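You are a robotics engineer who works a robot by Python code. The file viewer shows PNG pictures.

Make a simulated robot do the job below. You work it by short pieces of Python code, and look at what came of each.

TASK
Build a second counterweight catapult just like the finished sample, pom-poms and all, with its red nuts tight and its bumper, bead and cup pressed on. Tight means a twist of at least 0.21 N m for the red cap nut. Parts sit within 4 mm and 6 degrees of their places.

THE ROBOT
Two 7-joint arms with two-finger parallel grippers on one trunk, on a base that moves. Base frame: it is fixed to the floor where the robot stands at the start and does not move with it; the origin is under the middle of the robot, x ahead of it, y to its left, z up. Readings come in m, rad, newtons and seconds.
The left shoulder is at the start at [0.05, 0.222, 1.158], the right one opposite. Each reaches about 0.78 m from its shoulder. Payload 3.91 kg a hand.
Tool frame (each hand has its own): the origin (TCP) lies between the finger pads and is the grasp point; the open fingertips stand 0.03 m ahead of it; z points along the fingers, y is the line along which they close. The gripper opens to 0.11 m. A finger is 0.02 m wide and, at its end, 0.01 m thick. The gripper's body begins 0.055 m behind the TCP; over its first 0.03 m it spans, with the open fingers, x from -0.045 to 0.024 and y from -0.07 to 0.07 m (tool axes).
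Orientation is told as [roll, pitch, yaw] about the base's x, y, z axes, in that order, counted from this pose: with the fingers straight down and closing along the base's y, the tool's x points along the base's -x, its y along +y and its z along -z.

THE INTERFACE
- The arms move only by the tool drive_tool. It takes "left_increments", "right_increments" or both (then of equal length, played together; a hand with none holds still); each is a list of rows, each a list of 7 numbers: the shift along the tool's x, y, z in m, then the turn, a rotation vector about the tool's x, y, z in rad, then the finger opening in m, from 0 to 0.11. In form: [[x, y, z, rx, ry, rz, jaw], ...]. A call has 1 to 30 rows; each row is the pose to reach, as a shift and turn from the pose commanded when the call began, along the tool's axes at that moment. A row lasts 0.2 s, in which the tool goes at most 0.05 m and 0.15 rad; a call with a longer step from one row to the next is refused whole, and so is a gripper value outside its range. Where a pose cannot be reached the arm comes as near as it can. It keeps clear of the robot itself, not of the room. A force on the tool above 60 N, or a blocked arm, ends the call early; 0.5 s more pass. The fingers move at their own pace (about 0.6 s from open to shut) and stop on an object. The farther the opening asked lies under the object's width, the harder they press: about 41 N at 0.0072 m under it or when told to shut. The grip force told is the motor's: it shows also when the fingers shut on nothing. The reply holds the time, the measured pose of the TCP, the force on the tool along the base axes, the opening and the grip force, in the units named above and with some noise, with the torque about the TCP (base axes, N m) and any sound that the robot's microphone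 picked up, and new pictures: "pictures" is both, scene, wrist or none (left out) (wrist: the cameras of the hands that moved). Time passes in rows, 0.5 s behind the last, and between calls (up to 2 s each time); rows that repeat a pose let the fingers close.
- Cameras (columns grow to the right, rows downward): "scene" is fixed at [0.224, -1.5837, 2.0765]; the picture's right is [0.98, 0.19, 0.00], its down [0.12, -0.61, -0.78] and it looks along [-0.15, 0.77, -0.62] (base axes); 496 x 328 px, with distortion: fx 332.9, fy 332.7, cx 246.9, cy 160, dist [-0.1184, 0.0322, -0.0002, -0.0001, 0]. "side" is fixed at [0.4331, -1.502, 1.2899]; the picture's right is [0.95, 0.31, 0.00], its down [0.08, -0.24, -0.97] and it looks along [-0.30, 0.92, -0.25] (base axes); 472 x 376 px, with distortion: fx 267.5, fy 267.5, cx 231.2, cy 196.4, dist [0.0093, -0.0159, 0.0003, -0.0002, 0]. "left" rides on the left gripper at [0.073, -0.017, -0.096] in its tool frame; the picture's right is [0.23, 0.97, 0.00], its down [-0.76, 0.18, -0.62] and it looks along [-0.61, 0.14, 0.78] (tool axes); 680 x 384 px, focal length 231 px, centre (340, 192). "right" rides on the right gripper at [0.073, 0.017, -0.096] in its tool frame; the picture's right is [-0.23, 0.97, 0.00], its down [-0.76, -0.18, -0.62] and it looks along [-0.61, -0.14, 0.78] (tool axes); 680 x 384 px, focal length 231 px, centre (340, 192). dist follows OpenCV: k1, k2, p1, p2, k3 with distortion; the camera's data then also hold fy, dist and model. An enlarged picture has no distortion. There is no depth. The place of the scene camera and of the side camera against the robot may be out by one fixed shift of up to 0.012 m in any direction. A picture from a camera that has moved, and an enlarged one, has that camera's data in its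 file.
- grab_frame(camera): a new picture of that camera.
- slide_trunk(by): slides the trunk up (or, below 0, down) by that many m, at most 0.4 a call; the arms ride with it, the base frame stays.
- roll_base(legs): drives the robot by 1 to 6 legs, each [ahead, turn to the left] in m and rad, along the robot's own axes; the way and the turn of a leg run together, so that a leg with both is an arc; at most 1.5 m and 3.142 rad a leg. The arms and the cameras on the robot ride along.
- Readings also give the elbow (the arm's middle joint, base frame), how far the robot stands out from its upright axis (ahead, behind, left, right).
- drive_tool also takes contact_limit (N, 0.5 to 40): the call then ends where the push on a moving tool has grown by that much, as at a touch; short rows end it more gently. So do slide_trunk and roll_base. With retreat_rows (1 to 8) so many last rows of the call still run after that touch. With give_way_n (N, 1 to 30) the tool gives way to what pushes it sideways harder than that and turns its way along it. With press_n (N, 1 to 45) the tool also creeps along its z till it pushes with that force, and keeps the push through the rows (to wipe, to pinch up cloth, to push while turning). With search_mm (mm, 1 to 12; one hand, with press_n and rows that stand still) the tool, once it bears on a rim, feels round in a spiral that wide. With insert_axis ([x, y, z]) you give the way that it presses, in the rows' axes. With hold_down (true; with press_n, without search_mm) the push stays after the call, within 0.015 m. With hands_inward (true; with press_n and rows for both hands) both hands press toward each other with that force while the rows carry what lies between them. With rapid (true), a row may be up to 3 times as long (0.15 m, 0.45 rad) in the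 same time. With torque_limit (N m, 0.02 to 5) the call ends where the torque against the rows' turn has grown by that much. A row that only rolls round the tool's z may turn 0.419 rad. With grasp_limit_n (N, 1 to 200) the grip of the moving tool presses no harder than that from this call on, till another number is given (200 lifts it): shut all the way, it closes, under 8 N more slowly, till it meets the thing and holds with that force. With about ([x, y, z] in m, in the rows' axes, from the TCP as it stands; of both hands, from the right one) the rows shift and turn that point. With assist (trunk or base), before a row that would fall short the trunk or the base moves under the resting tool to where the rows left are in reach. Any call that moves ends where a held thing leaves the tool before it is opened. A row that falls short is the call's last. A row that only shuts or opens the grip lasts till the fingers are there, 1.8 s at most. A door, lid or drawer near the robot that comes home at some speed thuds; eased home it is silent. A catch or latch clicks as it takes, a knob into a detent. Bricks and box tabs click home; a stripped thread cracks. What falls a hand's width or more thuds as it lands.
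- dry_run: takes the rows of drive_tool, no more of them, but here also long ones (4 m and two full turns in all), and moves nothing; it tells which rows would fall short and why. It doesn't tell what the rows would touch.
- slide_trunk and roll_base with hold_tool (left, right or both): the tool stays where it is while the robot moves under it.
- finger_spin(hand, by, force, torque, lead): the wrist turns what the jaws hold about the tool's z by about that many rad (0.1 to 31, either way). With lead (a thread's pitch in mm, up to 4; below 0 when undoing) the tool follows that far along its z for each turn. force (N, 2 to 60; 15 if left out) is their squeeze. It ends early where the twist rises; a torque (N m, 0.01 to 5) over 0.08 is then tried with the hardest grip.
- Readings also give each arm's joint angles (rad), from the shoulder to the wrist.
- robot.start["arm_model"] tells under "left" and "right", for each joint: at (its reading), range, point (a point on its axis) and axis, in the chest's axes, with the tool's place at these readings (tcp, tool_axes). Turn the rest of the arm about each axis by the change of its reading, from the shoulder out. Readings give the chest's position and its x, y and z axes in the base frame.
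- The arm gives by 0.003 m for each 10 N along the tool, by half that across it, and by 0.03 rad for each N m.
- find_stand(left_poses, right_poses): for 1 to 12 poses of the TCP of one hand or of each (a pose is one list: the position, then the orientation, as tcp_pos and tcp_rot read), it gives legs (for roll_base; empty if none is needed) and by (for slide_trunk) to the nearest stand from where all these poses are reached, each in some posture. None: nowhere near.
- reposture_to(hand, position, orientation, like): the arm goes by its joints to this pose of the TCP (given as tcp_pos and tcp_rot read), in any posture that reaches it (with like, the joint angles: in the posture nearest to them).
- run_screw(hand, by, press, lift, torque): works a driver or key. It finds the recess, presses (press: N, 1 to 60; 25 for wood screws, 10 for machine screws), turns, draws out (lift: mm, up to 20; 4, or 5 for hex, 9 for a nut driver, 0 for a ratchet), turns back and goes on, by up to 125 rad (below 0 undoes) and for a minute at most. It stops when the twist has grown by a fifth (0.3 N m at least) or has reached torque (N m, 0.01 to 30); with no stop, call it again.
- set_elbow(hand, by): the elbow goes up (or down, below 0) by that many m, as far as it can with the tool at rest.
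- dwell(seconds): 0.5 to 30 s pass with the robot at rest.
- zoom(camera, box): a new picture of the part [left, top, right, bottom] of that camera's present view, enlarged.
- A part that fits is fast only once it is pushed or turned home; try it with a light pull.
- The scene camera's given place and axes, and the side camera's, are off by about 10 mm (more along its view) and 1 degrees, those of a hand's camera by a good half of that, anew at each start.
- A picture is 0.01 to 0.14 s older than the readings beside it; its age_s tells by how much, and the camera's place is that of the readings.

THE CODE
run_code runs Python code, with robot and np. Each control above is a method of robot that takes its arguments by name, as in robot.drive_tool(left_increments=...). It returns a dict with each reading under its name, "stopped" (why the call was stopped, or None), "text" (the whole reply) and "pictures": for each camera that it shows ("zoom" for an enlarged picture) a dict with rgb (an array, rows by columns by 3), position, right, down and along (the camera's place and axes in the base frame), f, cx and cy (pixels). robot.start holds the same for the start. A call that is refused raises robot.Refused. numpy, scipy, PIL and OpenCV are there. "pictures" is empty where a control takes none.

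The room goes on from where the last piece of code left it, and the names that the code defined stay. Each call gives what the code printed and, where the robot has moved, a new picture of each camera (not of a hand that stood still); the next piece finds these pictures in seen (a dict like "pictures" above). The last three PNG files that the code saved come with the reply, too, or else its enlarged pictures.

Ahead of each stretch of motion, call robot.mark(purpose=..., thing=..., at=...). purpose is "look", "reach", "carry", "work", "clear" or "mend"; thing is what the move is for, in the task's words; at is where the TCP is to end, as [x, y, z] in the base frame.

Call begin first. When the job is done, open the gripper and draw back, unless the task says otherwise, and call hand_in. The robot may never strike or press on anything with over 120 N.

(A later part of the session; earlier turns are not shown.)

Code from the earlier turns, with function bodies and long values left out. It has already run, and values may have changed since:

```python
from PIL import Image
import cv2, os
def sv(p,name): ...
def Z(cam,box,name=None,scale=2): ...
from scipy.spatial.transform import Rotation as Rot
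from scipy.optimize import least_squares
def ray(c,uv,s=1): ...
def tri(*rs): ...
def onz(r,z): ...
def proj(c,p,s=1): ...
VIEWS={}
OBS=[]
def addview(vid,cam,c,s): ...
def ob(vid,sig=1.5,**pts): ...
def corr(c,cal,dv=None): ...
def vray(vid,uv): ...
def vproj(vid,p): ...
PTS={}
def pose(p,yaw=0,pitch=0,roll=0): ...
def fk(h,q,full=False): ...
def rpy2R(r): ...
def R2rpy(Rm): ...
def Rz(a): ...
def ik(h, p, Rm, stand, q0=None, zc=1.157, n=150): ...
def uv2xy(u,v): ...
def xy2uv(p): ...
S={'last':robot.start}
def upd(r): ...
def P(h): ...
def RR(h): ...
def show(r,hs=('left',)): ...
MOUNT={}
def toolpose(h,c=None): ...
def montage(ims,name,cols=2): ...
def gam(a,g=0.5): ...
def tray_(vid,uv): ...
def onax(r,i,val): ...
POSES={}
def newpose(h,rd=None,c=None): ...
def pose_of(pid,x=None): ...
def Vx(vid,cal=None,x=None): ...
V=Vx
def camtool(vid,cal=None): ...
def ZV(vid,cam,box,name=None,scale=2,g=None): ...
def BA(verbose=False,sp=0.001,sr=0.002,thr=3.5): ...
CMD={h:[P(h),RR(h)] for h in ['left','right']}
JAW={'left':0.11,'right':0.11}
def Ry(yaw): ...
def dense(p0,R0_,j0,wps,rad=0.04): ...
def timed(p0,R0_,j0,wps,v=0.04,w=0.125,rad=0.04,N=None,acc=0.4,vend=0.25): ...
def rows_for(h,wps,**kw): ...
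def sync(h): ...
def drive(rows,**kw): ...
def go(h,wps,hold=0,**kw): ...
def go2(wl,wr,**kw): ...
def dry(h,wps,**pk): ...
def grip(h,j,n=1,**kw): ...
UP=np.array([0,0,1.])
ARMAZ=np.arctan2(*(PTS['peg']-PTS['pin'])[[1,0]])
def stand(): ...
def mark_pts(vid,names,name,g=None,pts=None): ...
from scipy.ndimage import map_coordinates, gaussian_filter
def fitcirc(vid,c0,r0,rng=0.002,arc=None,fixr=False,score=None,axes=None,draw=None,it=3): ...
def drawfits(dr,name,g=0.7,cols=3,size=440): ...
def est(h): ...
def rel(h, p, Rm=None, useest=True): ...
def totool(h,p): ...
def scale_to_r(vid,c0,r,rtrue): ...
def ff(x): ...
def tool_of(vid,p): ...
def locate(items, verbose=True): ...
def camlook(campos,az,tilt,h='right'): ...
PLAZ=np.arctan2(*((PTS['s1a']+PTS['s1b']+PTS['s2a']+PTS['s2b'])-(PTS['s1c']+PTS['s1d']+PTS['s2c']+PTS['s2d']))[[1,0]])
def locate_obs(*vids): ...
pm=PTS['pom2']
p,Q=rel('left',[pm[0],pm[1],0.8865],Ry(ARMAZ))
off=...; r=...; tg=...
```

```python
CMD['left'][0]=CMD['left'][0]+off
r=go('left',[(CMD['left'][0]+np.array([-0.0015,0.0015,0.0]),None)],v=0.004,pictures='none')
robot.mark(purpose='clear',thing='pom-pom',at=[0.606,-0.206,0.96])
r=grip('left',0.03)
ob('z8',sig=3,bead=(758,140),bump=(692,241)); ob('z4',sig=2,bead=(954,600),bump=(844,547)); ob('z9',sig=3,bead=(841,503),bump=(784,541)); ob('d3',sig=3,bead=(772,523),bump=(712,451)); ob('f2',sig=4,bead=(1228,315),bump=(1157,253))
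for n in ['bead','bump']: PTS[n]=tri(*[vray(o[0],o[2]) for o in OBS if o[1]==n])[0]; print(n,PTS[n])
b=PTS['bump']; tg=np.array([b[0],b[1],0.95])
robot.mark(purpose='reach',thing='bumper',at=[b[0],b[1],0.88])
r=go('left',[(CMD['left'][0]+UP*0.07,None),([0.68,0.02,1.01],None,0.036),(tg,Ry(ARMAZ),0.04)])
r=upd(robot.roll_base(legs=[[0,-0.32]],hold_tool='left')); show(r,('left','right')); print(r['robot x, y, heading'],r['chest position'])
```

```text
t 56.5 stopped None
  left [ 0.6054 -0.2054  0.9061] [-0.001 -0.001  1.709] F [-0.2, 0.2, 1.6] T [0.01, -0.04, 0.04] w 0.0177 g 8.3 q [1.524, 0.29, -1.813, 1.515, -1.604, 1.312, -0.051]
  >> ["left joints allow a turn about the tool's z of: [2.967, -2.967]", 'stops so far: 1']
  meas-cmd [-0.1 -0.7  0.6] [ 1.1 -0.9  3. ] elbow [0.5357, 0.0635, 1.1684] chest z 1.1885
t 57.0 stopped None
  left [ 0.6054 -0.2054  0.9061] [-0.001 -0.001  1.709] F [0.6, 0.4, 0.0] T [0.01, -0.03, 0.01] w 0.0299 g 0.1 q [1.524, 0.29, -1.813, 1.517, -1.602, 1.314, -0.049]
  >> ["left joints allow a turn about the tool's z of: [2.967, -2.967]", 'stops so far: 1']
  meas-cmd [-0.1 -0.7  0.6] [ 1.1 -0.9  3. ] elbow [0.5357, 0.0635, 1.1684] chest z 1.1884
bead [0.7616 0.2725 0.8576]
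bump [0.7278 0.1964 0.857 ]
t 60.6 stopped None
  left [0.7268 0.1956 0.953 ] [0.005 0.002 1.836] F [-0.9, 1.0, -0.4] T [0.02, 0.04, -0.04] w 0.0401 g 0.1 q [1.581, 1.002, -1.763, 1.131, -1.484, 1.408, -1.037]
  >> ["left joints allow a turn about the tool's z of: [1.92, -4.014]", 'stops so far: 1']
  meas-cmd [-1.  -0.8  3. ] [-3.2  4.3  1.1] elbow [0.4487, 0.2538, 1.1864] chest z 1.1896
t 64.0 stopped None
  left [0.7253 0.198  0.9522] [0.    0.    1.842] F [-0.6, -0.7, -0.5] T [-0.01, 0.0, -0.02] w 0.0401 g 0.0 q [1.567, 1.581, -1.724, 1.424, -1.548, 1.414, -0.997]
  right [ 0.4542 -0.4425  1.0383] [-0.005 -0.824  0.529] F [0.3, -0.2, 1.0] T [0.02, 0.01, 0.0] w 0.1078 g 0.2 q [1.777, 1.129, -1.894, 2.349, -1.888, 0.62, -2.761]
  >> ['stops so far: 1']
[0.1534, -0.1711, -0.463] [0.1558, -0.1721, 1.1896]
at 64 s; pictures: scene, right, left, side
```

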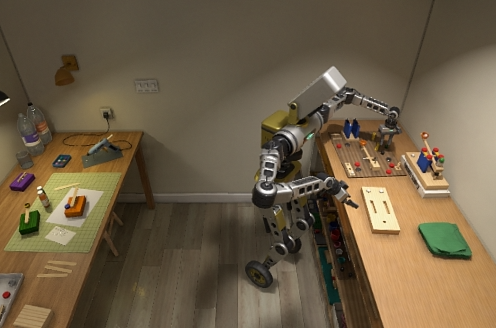

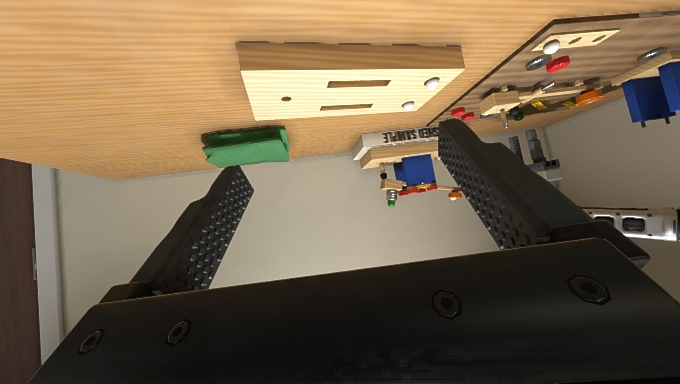

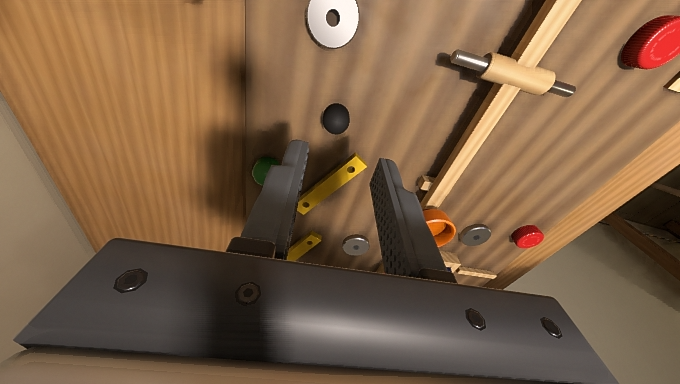

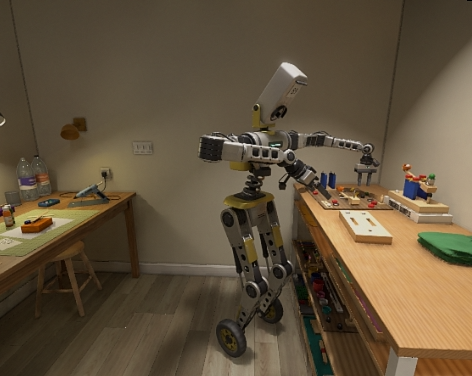

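```python
sync('left'); sync('right')
ZN=[0]
def zat(cam,p,half,name=None,scale=2,g=None):
    # zoom round a world point; half = half-height of the box in metres
    ZN[0]+=1; vid=f'v{ZN[0]}'
    a=robot.grab_frame(camera=cam)['pictures'][cam]; addview('_tmp',cam,a,1)
    if cam in MOUNT: VIEWS['_tmp']['pid']=newpose(cam,None,a)
    c=V('_tmp'); uv=proj(c,p); z=(np.array(p)-c['position'])@c['along']; H,W=a['rgb'].shape[:2]
    if z<0.01 or not(0<uv[0]<W and 0<uv[1]<H): return None
    hh=max(H/12,half*c['f']/z); hw=hh*W/H
    x0=np.clip(uv[0]-hw,0,max(0,W-2*hw)); y0=np.clip(uv[1]-hh,0,max(0,H-2*hh))
    ZV(vid,cam,[x0,y0,min(W,x0+2*hw),min(H,y0+2*hh)],name,scale,g); return vid
def hidden(h,p):
    # crude test: is a world point behind the gripper body or a finger in this hand's camera?
    pe,Re=est(h); q=Re.T@(np.array(p)-pe); o=camtool('fL1' if h=='left' else 'fR1')['position']; w=S['last'][h+'_gripper_width']/2
    t=np.linspace(0,1,400)[:,None]; X=o+(q-o)*t
    body=(X[:,0]<0.027)&(X[:,0]>-0.045)&(np.abs(X[:,1])<0.09)&(X[:,2]<-0.043)
    fing=(np.abs(X[:,0])<0.0135)&(np.abs(X[:,1])>w-0.003)&(np.abs(X[:,1])<w+0.018)&(X[:,2]<0.033)&(X[:,2]>-0.06)
    return bool((body|fing).any())
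RAD={'yA1':0.0038,'yA2':0.0038,'yB1':0.0038,'yB2':0.0038,'w1':0.0045,'w2':0.0045,'w3':0.0045,'w4':0.0045}
def autoloc(h,names,name='c.png',add=True):
    dr=[];it=[]
    for n in names:
        if hidden(h,PTS[n]): continue
        v=zat(h,PTS[n],0.012)
        if v is None: continue
        c0,rr,e=fitcirc(v,PTS[n],RAD[n],rng=0.0025,draw=dr); ok=abs(rr-RAD[n])<0.0004 and e<0.12
        print(' ',n,((c0-PTS[n])*1e3).round(1),round(rr*1e3,2),round(e,3),ok)
        if ok:
            it.append((v,n,vproj(v,c0)))
            if add: ob(v,sig=2,**{n:vproj(v,c0)})
    if dr and name: drawfits(dr,name,cols=6,size=200)
    if it: locate(it)
def fitdome(vid,c0,r0,rng=0.003,draw=None,arc=80,score=None,up=UP):
    d=c0-V(vid)['position']; d/=np.linalg.norm(d); ex=up-d*(up@d); ex/=np.linalg.norm(ex); ey=np.cross(d,ex)
    v=VIEWS[vid]; sv=fitcirc.__globals__
    return fitarc(vid,c0,r0,ex,ey,np.radians(np.linspace(-arc,arc,60)),rng,draw,score)
def fitarc(vid,c0,r0,ex,ey,an,rng=0.002,draw=None,score=None,fixr=False,it=3):
    v=VIEWS[vid]; c=V(vid); img=gaussian_filter(v['c']['rgb'].astype(float),(0.7,0.7,0)); img=255*(img/255)**0.7
    c0=np.array(c0,float); D=np.outer(np.cos(an),ex)+np.outer(np.sin(an),ey); r=r0
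    for k in range(it):
        t=np.linspace(-rng,rng,61)*(1 if k==0 else 0.5); Q=c0+D[:,None,:]*(r+t)[None,:,None]
        uv=proj(c,Q.reshape(-1,3),1); val=np.stack([map_coordinates(img[...,ch],[uv[:,1],uv[:,0]],order=1,mode='nearest') for ch in range(3)],-1).reshape(len(an),len(t),3)
        g=np.gradient(val,axis=1); gm=np.linalg.norm(g,axis=2) if score is None else g@np.array(score,float)
        gm=gaussian_filter(gm,(0,1.0)); j=gm.argmax(1); E=D*(r+t[j])[:,None]; w=np.sqrt(np.clip(gm.max(1)/np.median(gm.max(1)),0.05,1)); e2=np.stack([E@ex,E@ey],1)
        s=least_squares(lambda x:w*(np.linalg.norm(e2-x[:2],axis=1)-(r0 if fixr else x[2]))*1e3,[0,0,r],loss='cauchy',f_scale=0.15,x_scale=1e-3)
        Ew=c0+E; c0=c0+ex*s.x[0]+ey*s.x[1]; r=r0 if fixr else s.x[2]
    if draw is not None: draw.append((vid,c0.copy(),r,ex,ey,Ew))
    return c0,r,float(np.median(np.abs(s.fun)))
autoloc('left',['w2','yA1','yA2','w4','w3'])
vb=zat('left',PTS['bump'],0.02); dr=[]; rs=[]
for v in [vb,'d3','f2','b2','z4']:
    c0,rr,e=fitdome(v,PTS['bump']+UP*0.001,0.0105,draw=dr,score=(1,0.5,0)); print(v,c0,rr,e); rs.append(ray(V(v),proj(V(v),c0)))
print(tri(*rs)); bumpc=tri(*rs)[0]; rs=[]
for v in ['d3','f2','b2','z4','c1']:
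    c0,rr,e=fitdome(v,PTS['bead']+UP*0.001,0.0105,draw=dr,score=(1,-0.5,0)); print(v,c0,rr,e); rs.append(ray(V(v),proj(V(v),c0)))
print(tri(*rs)); beadc=tri(*rs)[0]
drawfits(dr,'a.png',cols=5,size=270)
```

```text
w2 [1.3 1.1 0. ] 4.54 0.003 True
  yA1 [0.7 0.8 0. ] 3.77 0.005 True
  yA2 [0.6 0.7 0. ] 3.78 0.04 True
  w3 [0.  0.5 0. ] 4.53 0.074 True
l26 est-read [-1.2 -0.9 -0.1  0.4 -2.  -4. ] res px [ 2.  -0.2 -1.6  0.2 -1.   1.1  0.  -1.3]
v5 [0.7283 0.1971 0.8582] 0.01094761289414355 0.04650914644446459
d3 [0.7279 0.1964 0.8582] 0.010621083239414526 0.04875547896397624
f2 [0.7277 0.1965 0.858 ] 0.010696981791984611 0.0444629628355191
b2 [0.7281 0.1969 0.8586] 0.010700225815666296 0.08508232513522768
z4 [0.7285 0.1971 0.8589] 0.010554183363747386 0.12915097905264739
(array([0.7284, 0.1972, 0.8581]), [0.0001, 0.0002, 0.0004, 0.0001, 0.0007])
d3 [0.7618 0.2723 0.8582] 0.01165432705155503 0.08621055487132036
f2 [0.7614 0.2725 0.8581] 0.011754914971480358 0.08902333769247553
b2 [0.762  0.2729 0.8593] 0.01140861479375826 0.09783522778205808
z4 [0.7622 0.273  0.8595] 0.011462335633135265 0.14885017397337896
c1 [0.7621 0.2728 0.8592] 0.011351306980203459 0.14804042572301346
(array([0.7627, 0.2736, 0.8582]), [0.0004, 0.0006, 0.0004, 0.0008, 0.0001])
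at 64 s; pictures: c.png, a.png
```

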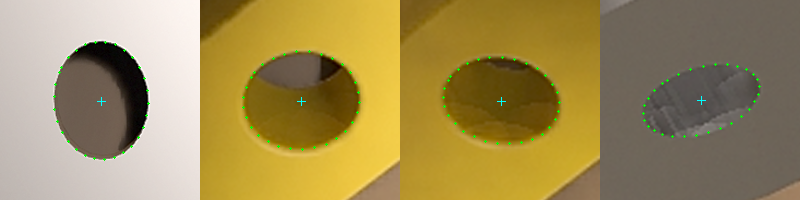

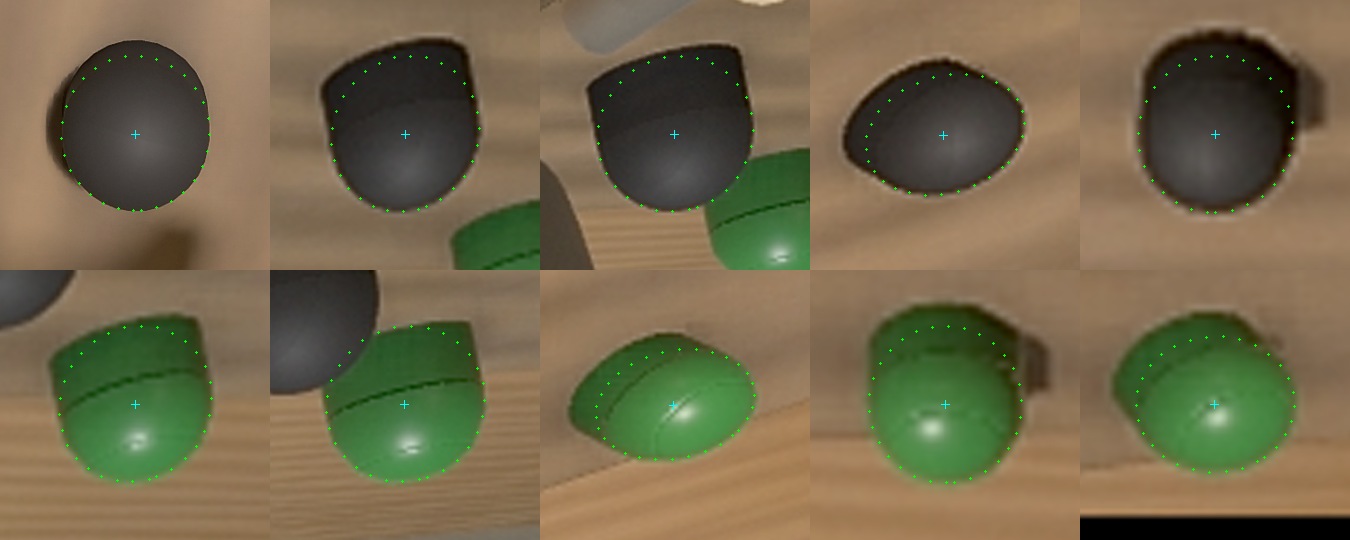

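```python
p,Q=rel('left',[bumpc[0],bumpc[1],0.880],Ry(ARMAZ))
r=go('left',[(p,Q,0.033)],v=0.025,pictures='none')
r=grip('left',0.0,grasp_limit_n=30)
autoloc('left',['w2','yA1','yA2','w4','w3'])
v=zat('left',bumpc,0.02,'a.png',1.5,g=0.6); dr=[]
c0,rr,e=fitdome(v,bumpc,0.0108,draw=dr,score=(1,0.5,0),arc=45); print(c0,rr,e); c0=onz(ray(V(v),proj(V(v),c0)),bumpc[2]); bumpT=totool('left',c0); print(c0,bumpT)
drawfits(dr,'b.png')
```

```text
t 65.8 stopped None
  left [0.7291 0.1996 0.88  ] [ 0.003 -0.005  1.839] F [-0.1, 0.6, -0.9] T [0.01, 0.03, 0.02] w 0.0339 g 0.1 q [1.412, 1.494, -1.815, 1.321, -1.48, 1.182, -1.028]
  >> ["left joints allow a turn about the tool's z of: [1.92, -4.014]", 'stops so far: 1']
  meas-cmd [-0.5  1.5 -0.1] [4.4 2.2 0.2] elbow [0.4696, 0.251, 1.1788] chest z 1.1896
t 67.1 stopped None
  left [0.7292 0.1994 0.8801] [ 0.003 -0.005  1.839] F [0.3, 0.1, -0.7] T [0.01, 0.0, 0.02] w 0.0204 g 24.1 q [1.41, 1.494, -1.813, 1.319, -1.478, 1.183, -1.028]
  >> ["left joints allow a turn about the tool's z of: [1.92, -4.014]", 'stops so far: 1']
  meas-cmd [-0.4  1.3  0. ] [4.4 2.2 0.2] elbow [0.4696, 0.251, 1.1788] chest z 1.1896
  w2 [0.6 2.3 0. ] 4.58 0.001 True
l27 est-read [-0.6 -2.2 -0.1 -0.1  0.  -0.1] res px [ 0.1 -0. ]
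[0.7283 0.1974 0.8582] 0.01099805531029881 0.04058911569091452
[0.7283 0.1975 0.8581] [-0.0003  0.0002  0.0219]
at 67 s; pictures: scene, left, side, c.png, a.png, b.png
```

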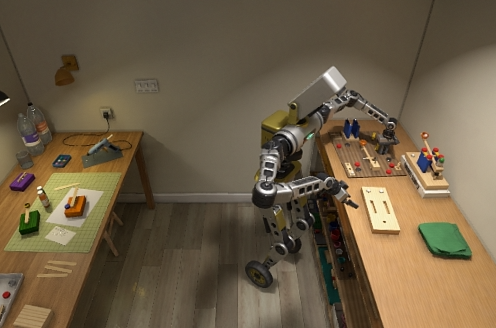

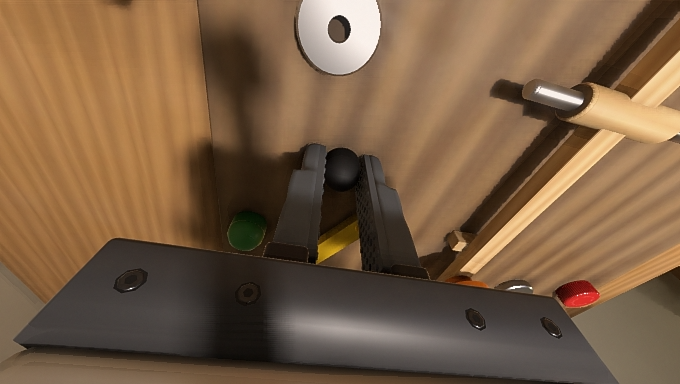

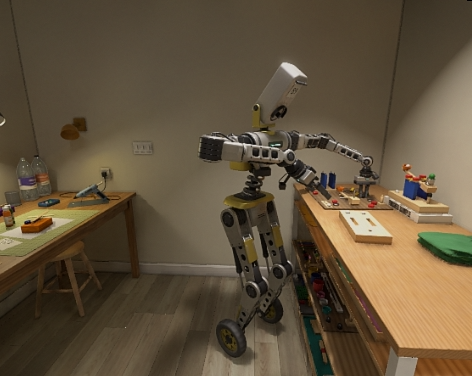

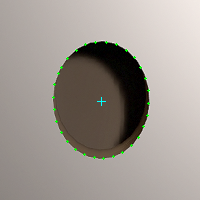

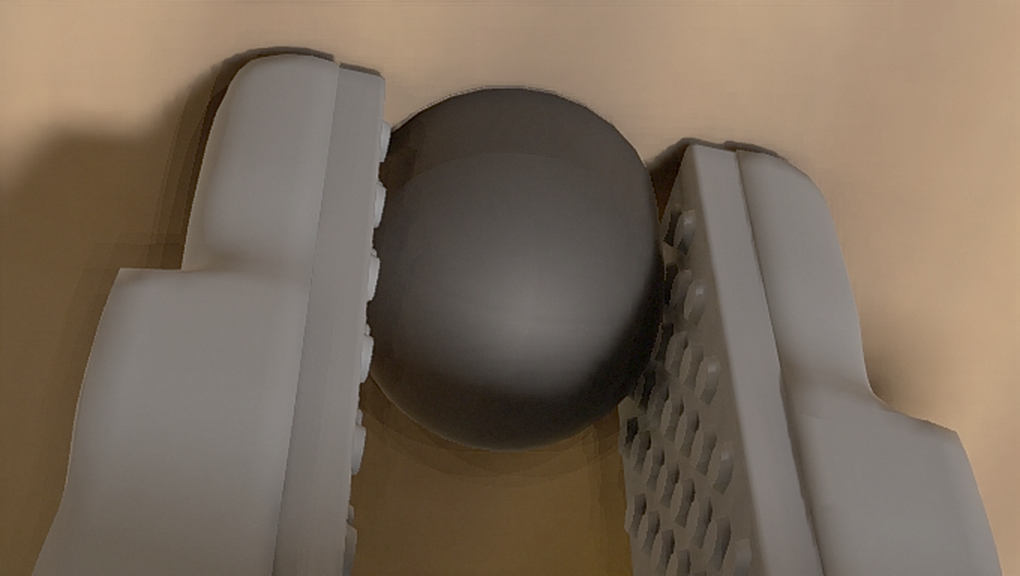

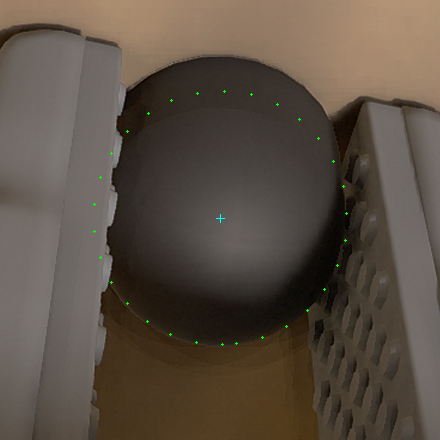

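```python
bumpB=bumpT+np.array([0,0,0.0108]); pt=PTS['posttop']; Qn=Ry(ARMAZ)
p,Q=rel('left',pt+UP*0.026-Qn@bumpB,Qn)
robot.mark(purpose='carry',thing='bumper',at=[pt[0],pt[1],0.935])
r=go('left',[(CMD['left'][0]+UP*0.105,None),(p+UP*0.012,Q),(p,Q)],v=0.035)
v1=zat('left',pt,0.025,'a.png',2,g=0.8); print(vproj(v1,pt))
v2=zat('left',(PTS['n2']+PTS['n3'])/2,0.05,'b.png',2,g=0.8); print(vproj(v2,PTS['n2']),vproj(v2,PTS['n3']))
autoloc('left',['w2','yA1','yA2','w4','w3','w1'])
```

```text
t 69.8 stopped None
  left [0.799  0.0485 0.9682] [-0.004  0.006  1.831] F [-0.1, -0.7, -0.6] T [-0.01, 0.02, 0.02] w 0.0204 g 24.7 q [1.566, 1.15, -1.674, 1.225, -1.536, 1.464, -0.775]
  >> ["left joints allow a turn about the tool's z of: [2.094, -3.665]", 'stops so far: 1']
  meas-cmd [-0.4  1.4 -0.9] [-0.4 -3.2 -3.8] elbow [0.5436, 0.1781, 1.1848] chest z 1.1892
[680.3114 384.5905]
[921.525  215.6185] [474.4401 533.6331]
  w1 [0.2 0.8 0. ] 4.55 0.04 True
l28 est-read [-0.1 -0.7  0.1 -0.1  0.   0.2] res px [ 0.1 -0.1]
at 70 s; pictures: scene, left, side, a.png, b.png, c.png
```

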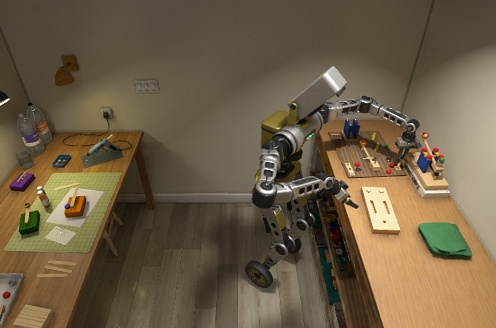

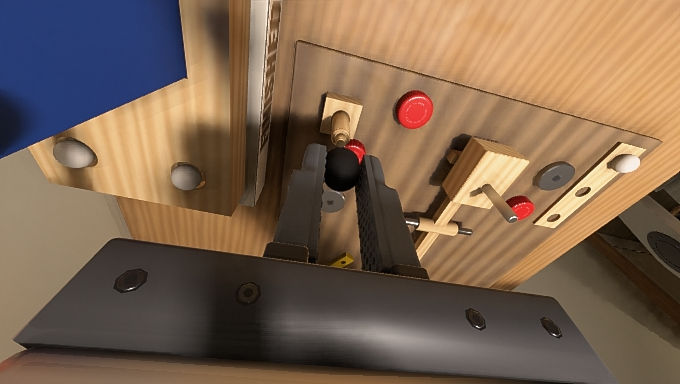

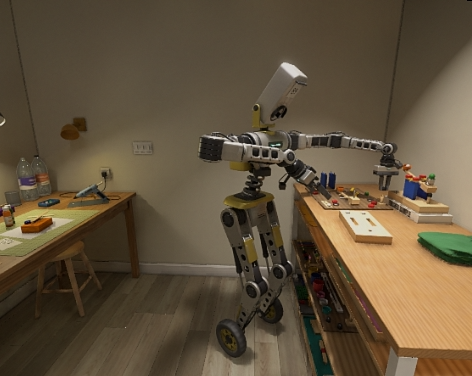

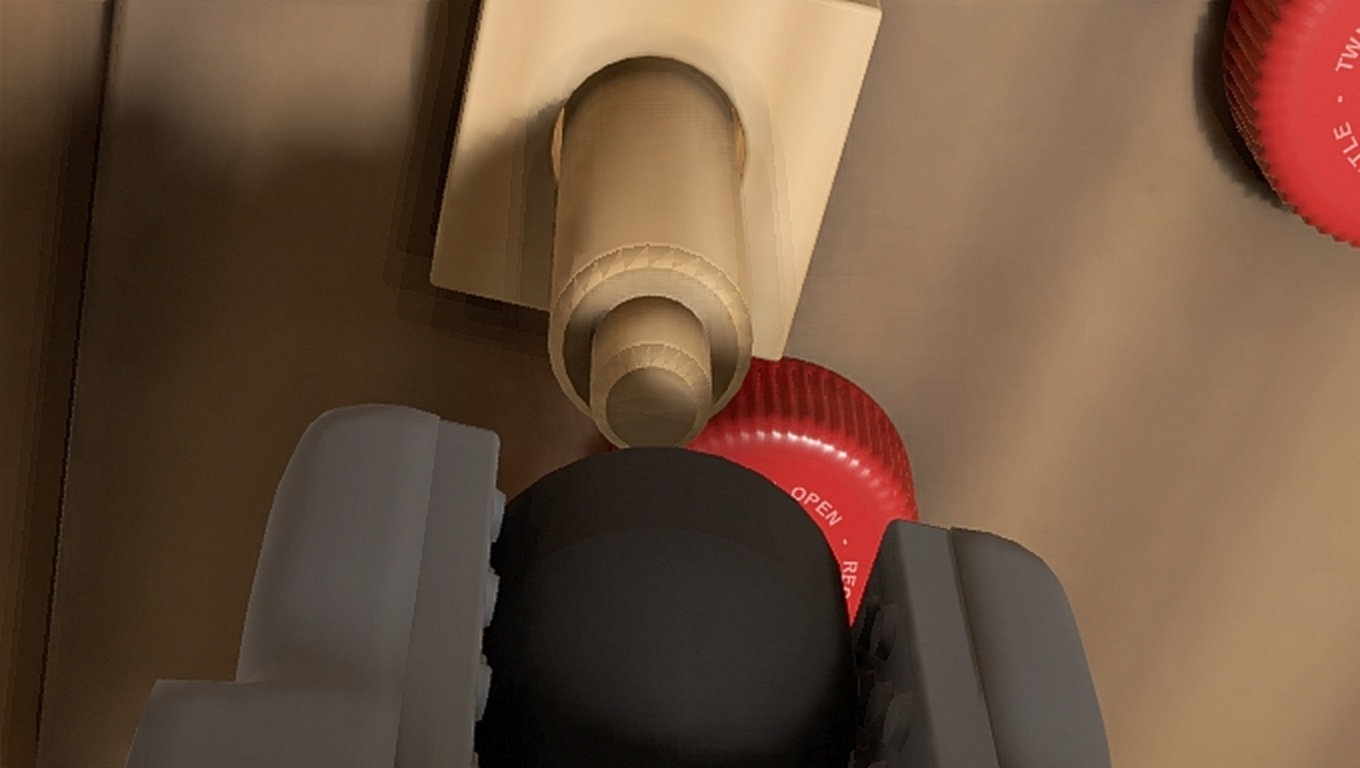

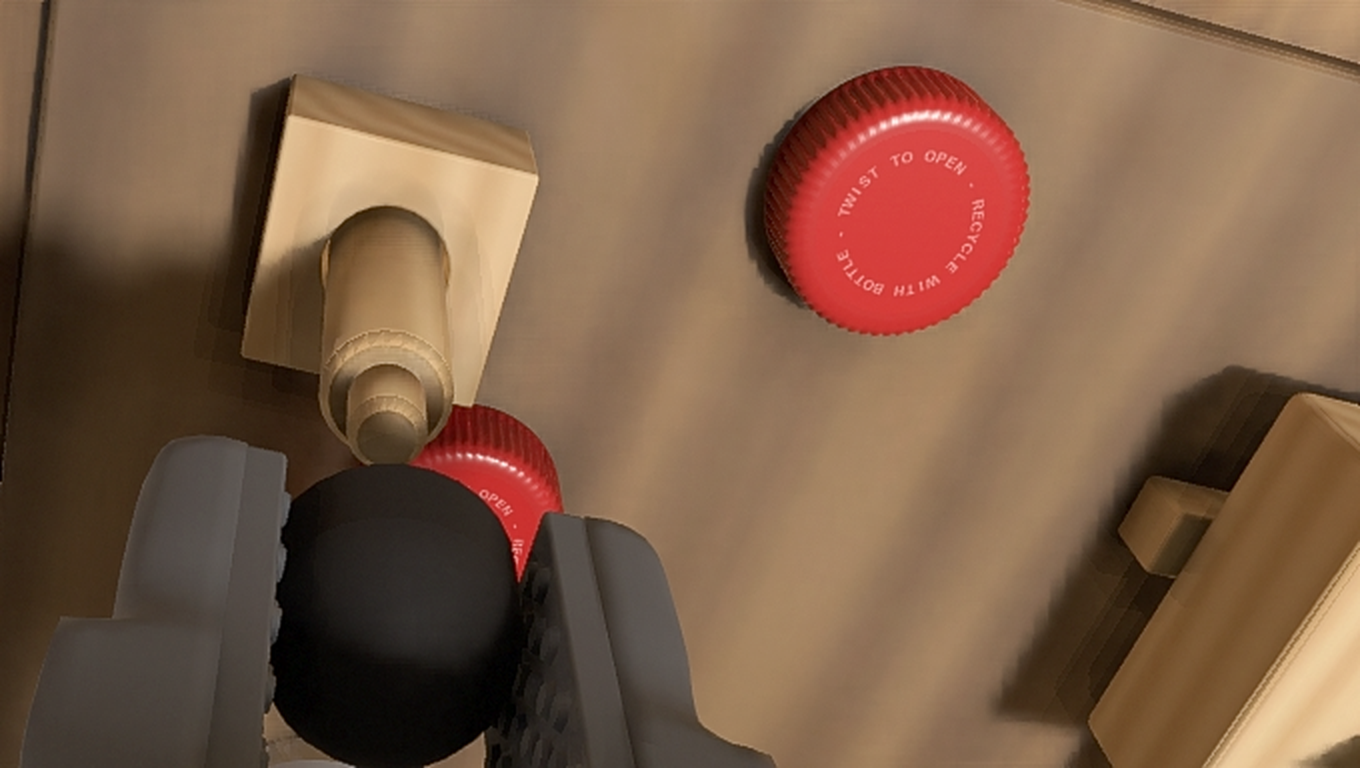

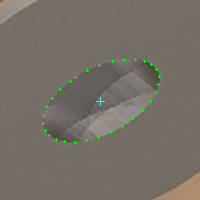

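```python
ob(v1,sig=2,posttop=(652,408)); ob(v2,sig=2,n2=(910,225))
v3=zat('left',PTS['t2'],0.02,'a.png',1.5); print(vproj(v3,PTS['t2']))
v4=zat('left',PTS['S_ub1'],0.02,'b.png',1.5); print(vproj(v4,PTS['S_ub1']))
BA(False,thr=5)
print(PTS['posttop'],POSES[VIEWS[v1]['pid']]['x']*1e3)
pw=onz(vray(v1,(652,408)),PTS['posttop'][2]); print(pw,totool('left',pw),bumpB)
```

```text
[510.6326 292.4572]
[510.2975 285.8351]
scene [ 0.007   0.0002 -0.0019  0.0081 -0.0101 -0.011  -0.0015] sd [0.0024 0.002  0.0045 0.0009 0.0013 0.0011 0.0027]
side [ 0.0028 -0.0006 -0.0224 -0.0156  0.0052  0.0091  0.0001] sd [0.0018 0.0013 0.0032 0.0009 0.0013 0.0011 0.0027]
left [-0.0015 -0.0032  0.008   0.0037  0.0067 -0.0024  0.0006] sd [0.0002 0.0002 0.0004 0.0013 0.0011 0.001  0.0015]
right [ 0.0018 -0.0017  0.0153  0.0029 -0.0003  0.0003  0.0013] sd [0.0002 0.0002 0.0003 0.0012 0.0012 0.001  0.0014]
 big b2 n1 [ 4.8 -1.3]
 big fR1 finger [ 0.7 -5.4]
rms 1.4117243183228372
[0.7989 0.0474 0.9103] [-0.1887 -0.9841 -0.6092 -0.0013  0.6232 -1.9512]
[0.7989 0.0474 0.9103] [-0.0002  0.0001  0.0573] [-0.0003  0.0002  0.0327]
at 70 s; pictures: a.png, b.png
```

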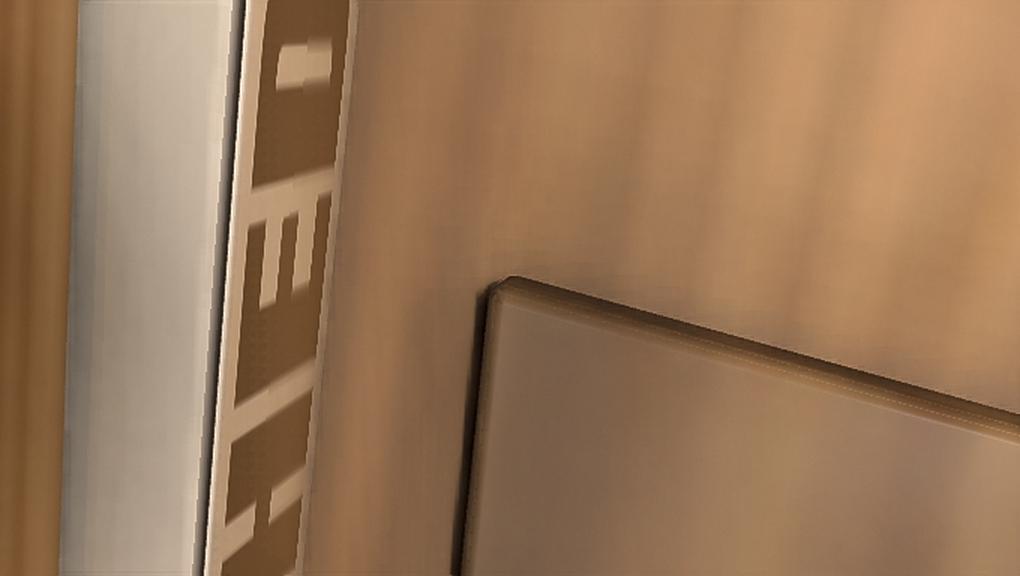

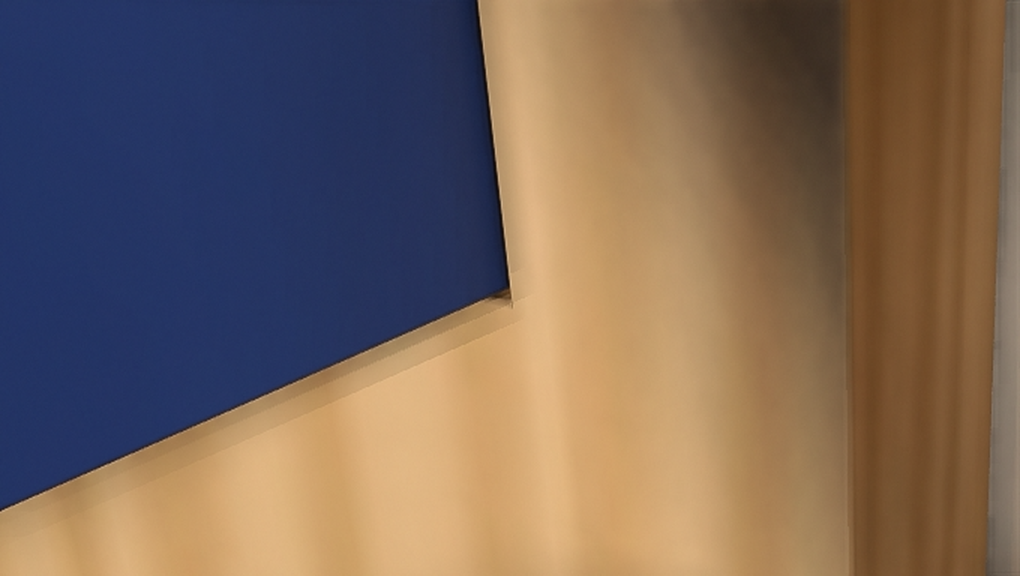

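```python
def drive(rows,quiet=False,**kw):
    off={h:P(h)-CMD[h][0] for h in rows}; F0={h:np.array(S['last'][h+'_wrist_force']) for h in rows}
    r=upd(robot.drive_tool(**{h+'_increments':x for h,x in rows.items()},**kw))
    for h,x in rows.items():
        p0,R0_=CMD[h]; X=np.array(x); l=X[-1]; JAW[h]=float(l[6])
        CMD[h]=[p0+R0_@l[:3],R0_@Rot.from_rotvec(l[3:6]).as_matrix()]
        if r['stopped'] and "row's line" in r['stopped'] and 'torque_limit' not in kw:
            X0=np.vstack([np.zeros(7),X]); u=np.linspace(0,len(X),2000); Y=np.stack([np.interp(u,np.arange(len(X0)),X0[:,i]) for i in range(6)],1)
            tgt=P(h)-(off[h] if abs(F0[h][2])<2 else 0); k=np.linalg.norm(p0+Y[:,:3]@R0_.T-tgt,axis=1).argmin()
            CMD[h]=[p0+R0_@Y[k,:3],R0_@Rot.from_rotvec(Y[k,3:6]).as_matrix()]
        elif r['stopped'] or 'give_way_n' in kw: sync(h)
        elif 'press_n' in kw:
            ax=R0_@np.array(kw.get('insert_axis',[0,0,1.])); d=P(h)-CMD[h][0]
            CMD[h][0]=(P(h) if 'search_mm' in kw else CMD[h][0]+ax*(d@ax))+ax*0.00038*kw['press_n']
    if not quiet:
        show(r,tuple(rows))
        for h in rows: print('  meas-cmd',((P(h)-CMD[h][0])*1e3).round(1),(Rot.from_matrix(RR(h)@CMD[h][1].T).as_rotvec()*1e3).round(1),'chest z',r['chest position'][2])
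    return r
def show(r,hs=('left',)):
    print('t',r['time_s'],'stopped',r['stopped'])
    for h in hs: print(' ',h,np.array(r[h+'_tcp_pos']),np.array(r[h+'_tcp_rot']),'F',r[h+'_wrist_force'],'T',r[h+'_wrist_torque'],'w',r[h+'_gripper_width'],'g',r[h+'_grip_force'],'q',r[h+'_joint angles'])
    ex=[l for l in r['text'].split('\n') if not any(l.startswith(k) for k in ('time_s','left_','right_','trunk travel','robot x','stands out','chest','stops so far','stopped in','left joints','right joints'))]
    if ex: print('  >>',ex)
def push(h,d,step=0.004,dx=0,dy=0,**kw):
    n=int(np.ceil(abs(d)/step)); return drive({h:[[dx*min(1,(i+1)/2),dy*min(1,(i+1)/2),d*(i+1)/n,0,0,0,JAW[h]] for i in range(n)]},**kw)
robot.mark(purpose='work',thing='bumper (press it on the post)',at=[0.799,0.047,0.935])
r=push('left',0.037,step=0.004,contact_limit=10)
v=zat('left',pw-UP*0.01,0.025,'a.png',1.5,g=0.7)
v=zat('side',pw,0.04,'b.png',2,g=0.7)
```

```text
t 72.4 stopped stopped in row 10 (left hand): the force on the tool changed by as much as was asked; the commanded pose now lies on the row's line, as far along as the tool got
  left [0.8    0.0463 0.9416] [-0.01   0.008  1.832] F [-0.6, 0.3, 3.5] T [0.0, -0.02, 0.04] w 0.0204 g 24.6 q [1.506, 1.143, -1.677, 1.218, -1.539, 1.393, -0.771]
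  meas-cmd [ 0.5 -0.7 -0.9] [-0.7 -9.5 -2.8] chest z 1.1891
at 72 s; pictures: scene, left, side, a.png, b.png
```

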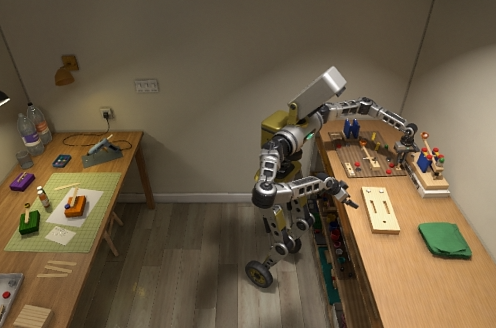

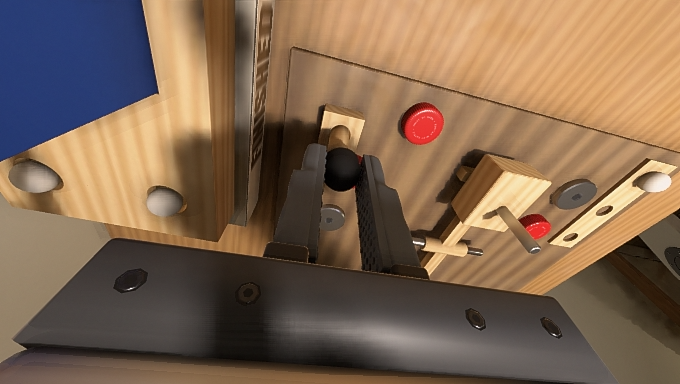

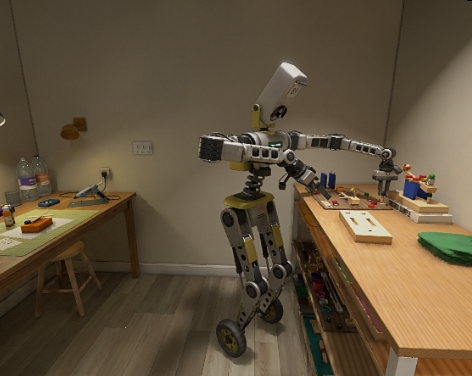

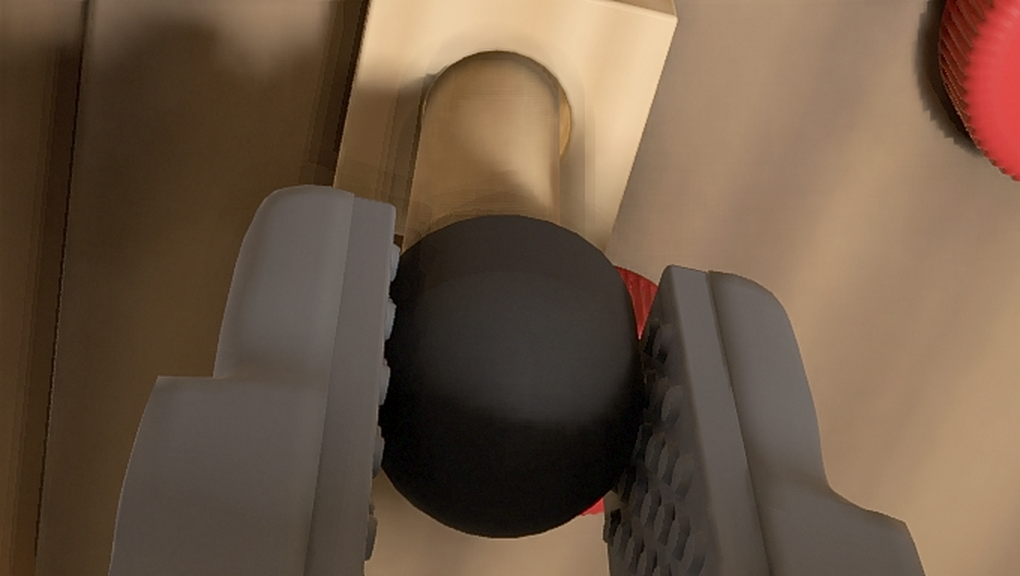

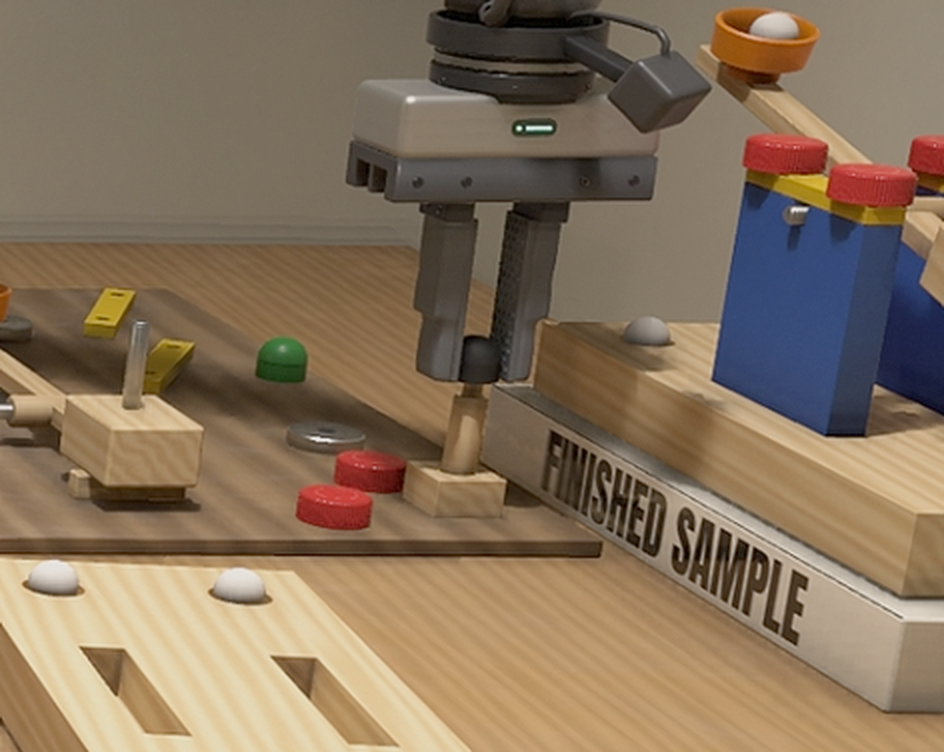

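```python
r=drive({'left':[[0,0.0004,0,0,0,0,0.0],[0,0.0008,0,0,0,0,0.0]]+[[0,0.0008,0,0,0,0,0.0]]*6},press_n=20)
v=zat('left',pw-UP*0.01,0.025,'a.png',1.5,g=0.7)
v=zat('side',pw,0.04,'b.png',2,g=0.7)
```

```text
t 74.1 stopped None
  left [0.7981 0.045  0.9409] [-0.014  0.01   1.836] F [0.6, 0.0, 19.0] T [0.07, -0.09, 0.01] w 0.0204 g 24.5 q [1.497, 1.138, -1.674, 1.213, -1.541, 1.386, -0.77]
  meas-cmd [-0.6 -1.7  7.6] [ -1.6 -13.9   1.3] chest z 1.1899
at 74 s; pictures: scene, side, a.png, b.png
```

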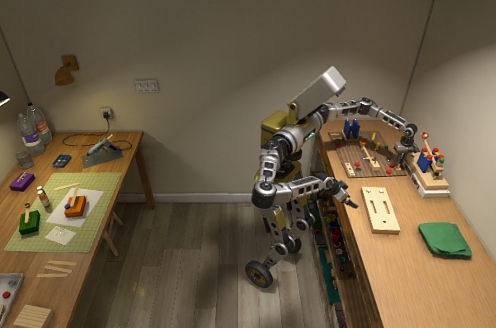

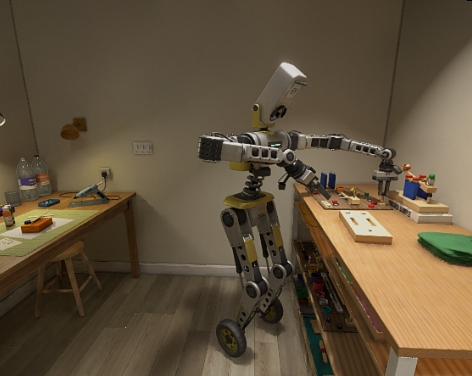

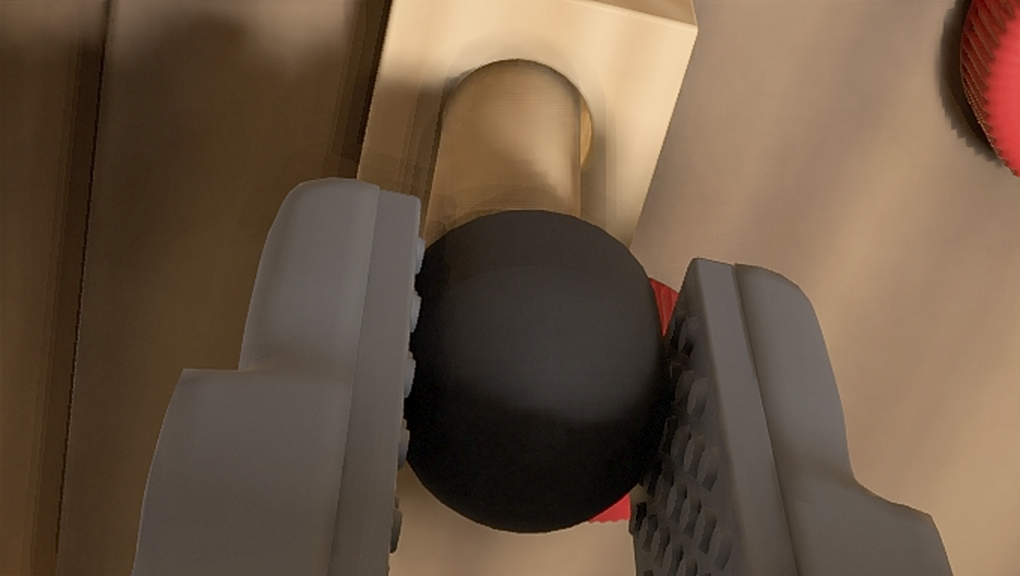

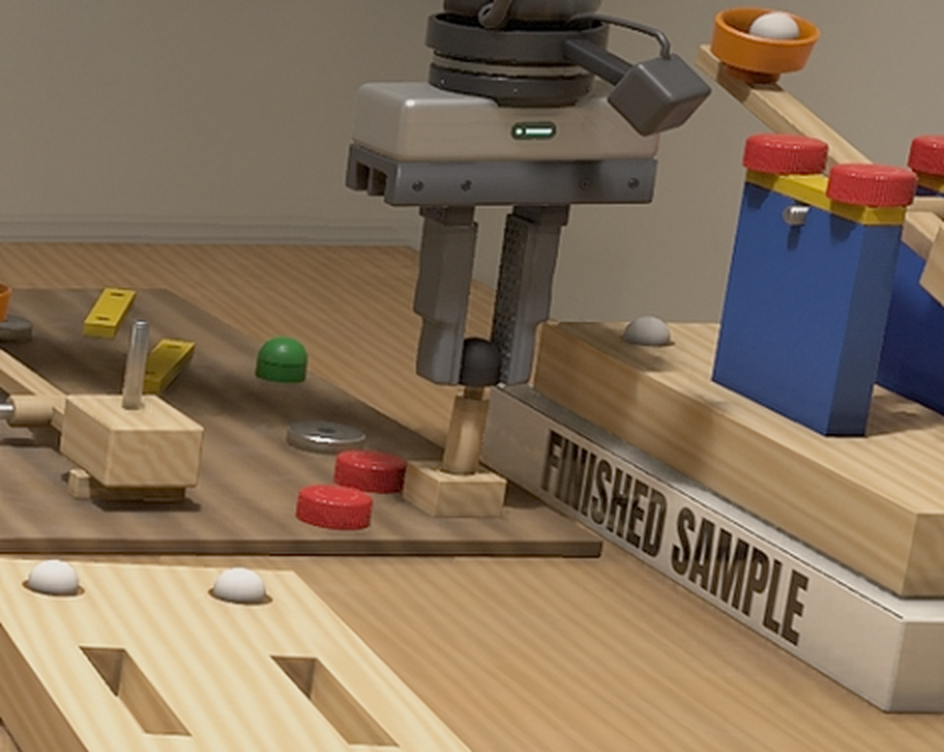

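```python
def cropbig(vid,p,half,name=None,g=0.7,size=660,marks=()):
    c=V(vid); uv=proj(c,p); z=(np.array(p)-c['position'])@c['along']; hw=half*c['f']/z; k=size/(2*hw)
    M=np.array([[k,0,size/2-k*uv[0]],[0,k,size/2-k*uv[1]]]); im=cv2.warpAffine(np.array(gam(VIEWS[vid]['c'],g)),M,(size,size),flags=cv2.INTER_CUBIC)
    for m,col in marks:
        for q in np.atleast_2d(m): cv2.circle(im,tuple((M@np.r_[proj(c,q),1]).round().astype(int).tolist()),1,col,-1)
    im=Image.fromarray(im)
    if name: im.save(name)
    return im
axis=np.array([[pw[0],pw[1],z] for z in np.arange(0.847,0.95,0.004)])
ims=[]
for cam in ['side','scene','right']:
    v=zat(cam,pw,0.01); ims.append(cropbig(v,pw-UP*0.012,0.045,size=450,marks=[(axis,(0,255,0))]))
for v in ['z9','z8','d3']: ims.append(cropbig(v,pw-UP*0.012,0.045,size=450,marks=[(axis,(0,255,0))]))
montage(ims,'a.png',3)
```

```text
at 74 s; pictures: a.png
```

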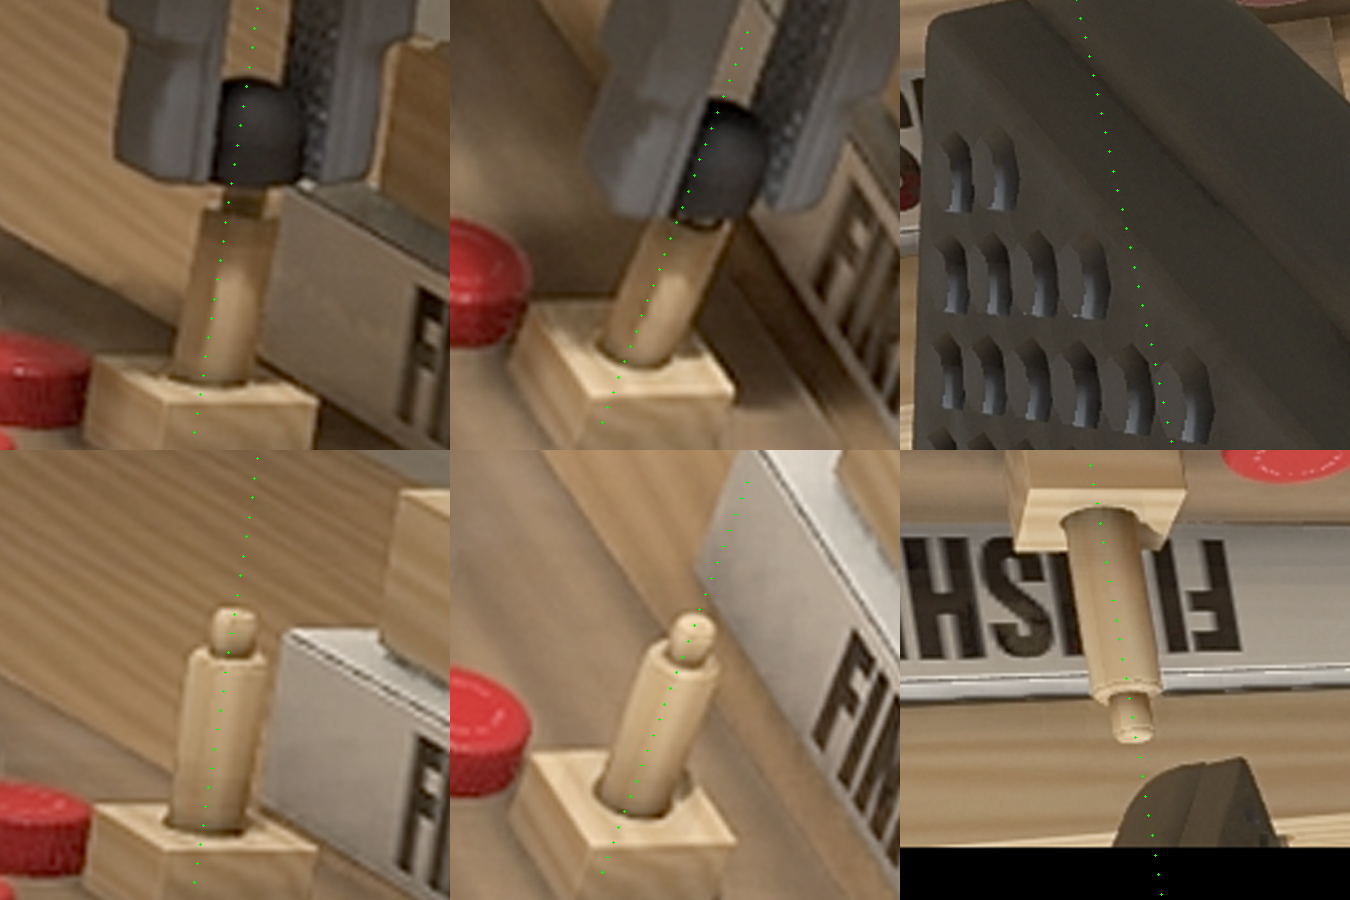

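```python
v=zat('left',pw-UP*0.02,0.02,'a.png',2,g=0.6); vv=v
def tproj(vid,q): return proj(camtool(vid),np.array(q,float),VIEWS[vid]['s'])
for z in [0.033,0.04,0.05,0.06,0.07,0.078]: print(z,tproj(v,[0,-0.007,z]).round(),tproj(v,[0,0,z]).round(),tproj(v,[0,0.007,z]).round())
dr=[];c0,rr,e=fitdome(v,est('left')[0]+est('left')[1]@bumpT,0.0108,draw=dr,score=(1,0.5,0),arc=45); print(totool('left',c0),rr)
v2=zat('left',PTS['n2'],0.03,'b.png',1.5,g=0.8); print(vproj(v2,PTS['n2']))
```

```text
0.033 [574. 486.] [710. 514.] [844. 542.]
0.04 [578. 417.] [709. 445.] [838. 472.]
0.05 [583. 327.] [708. 354.] [830. 380.]
0.06 [588. 246.] [707. 272.] [823. 298.]
0.07 [593. 173.] [706. 198.] [817. 223.]
0.078 [596. 119.] [705. 144.] [812. 168.]
[ 0.0448 -0.0187  0.054 ] 0.0673897852508874
[512.5183 285.6164]
at 74 s; pictures: a.png, b.png
```

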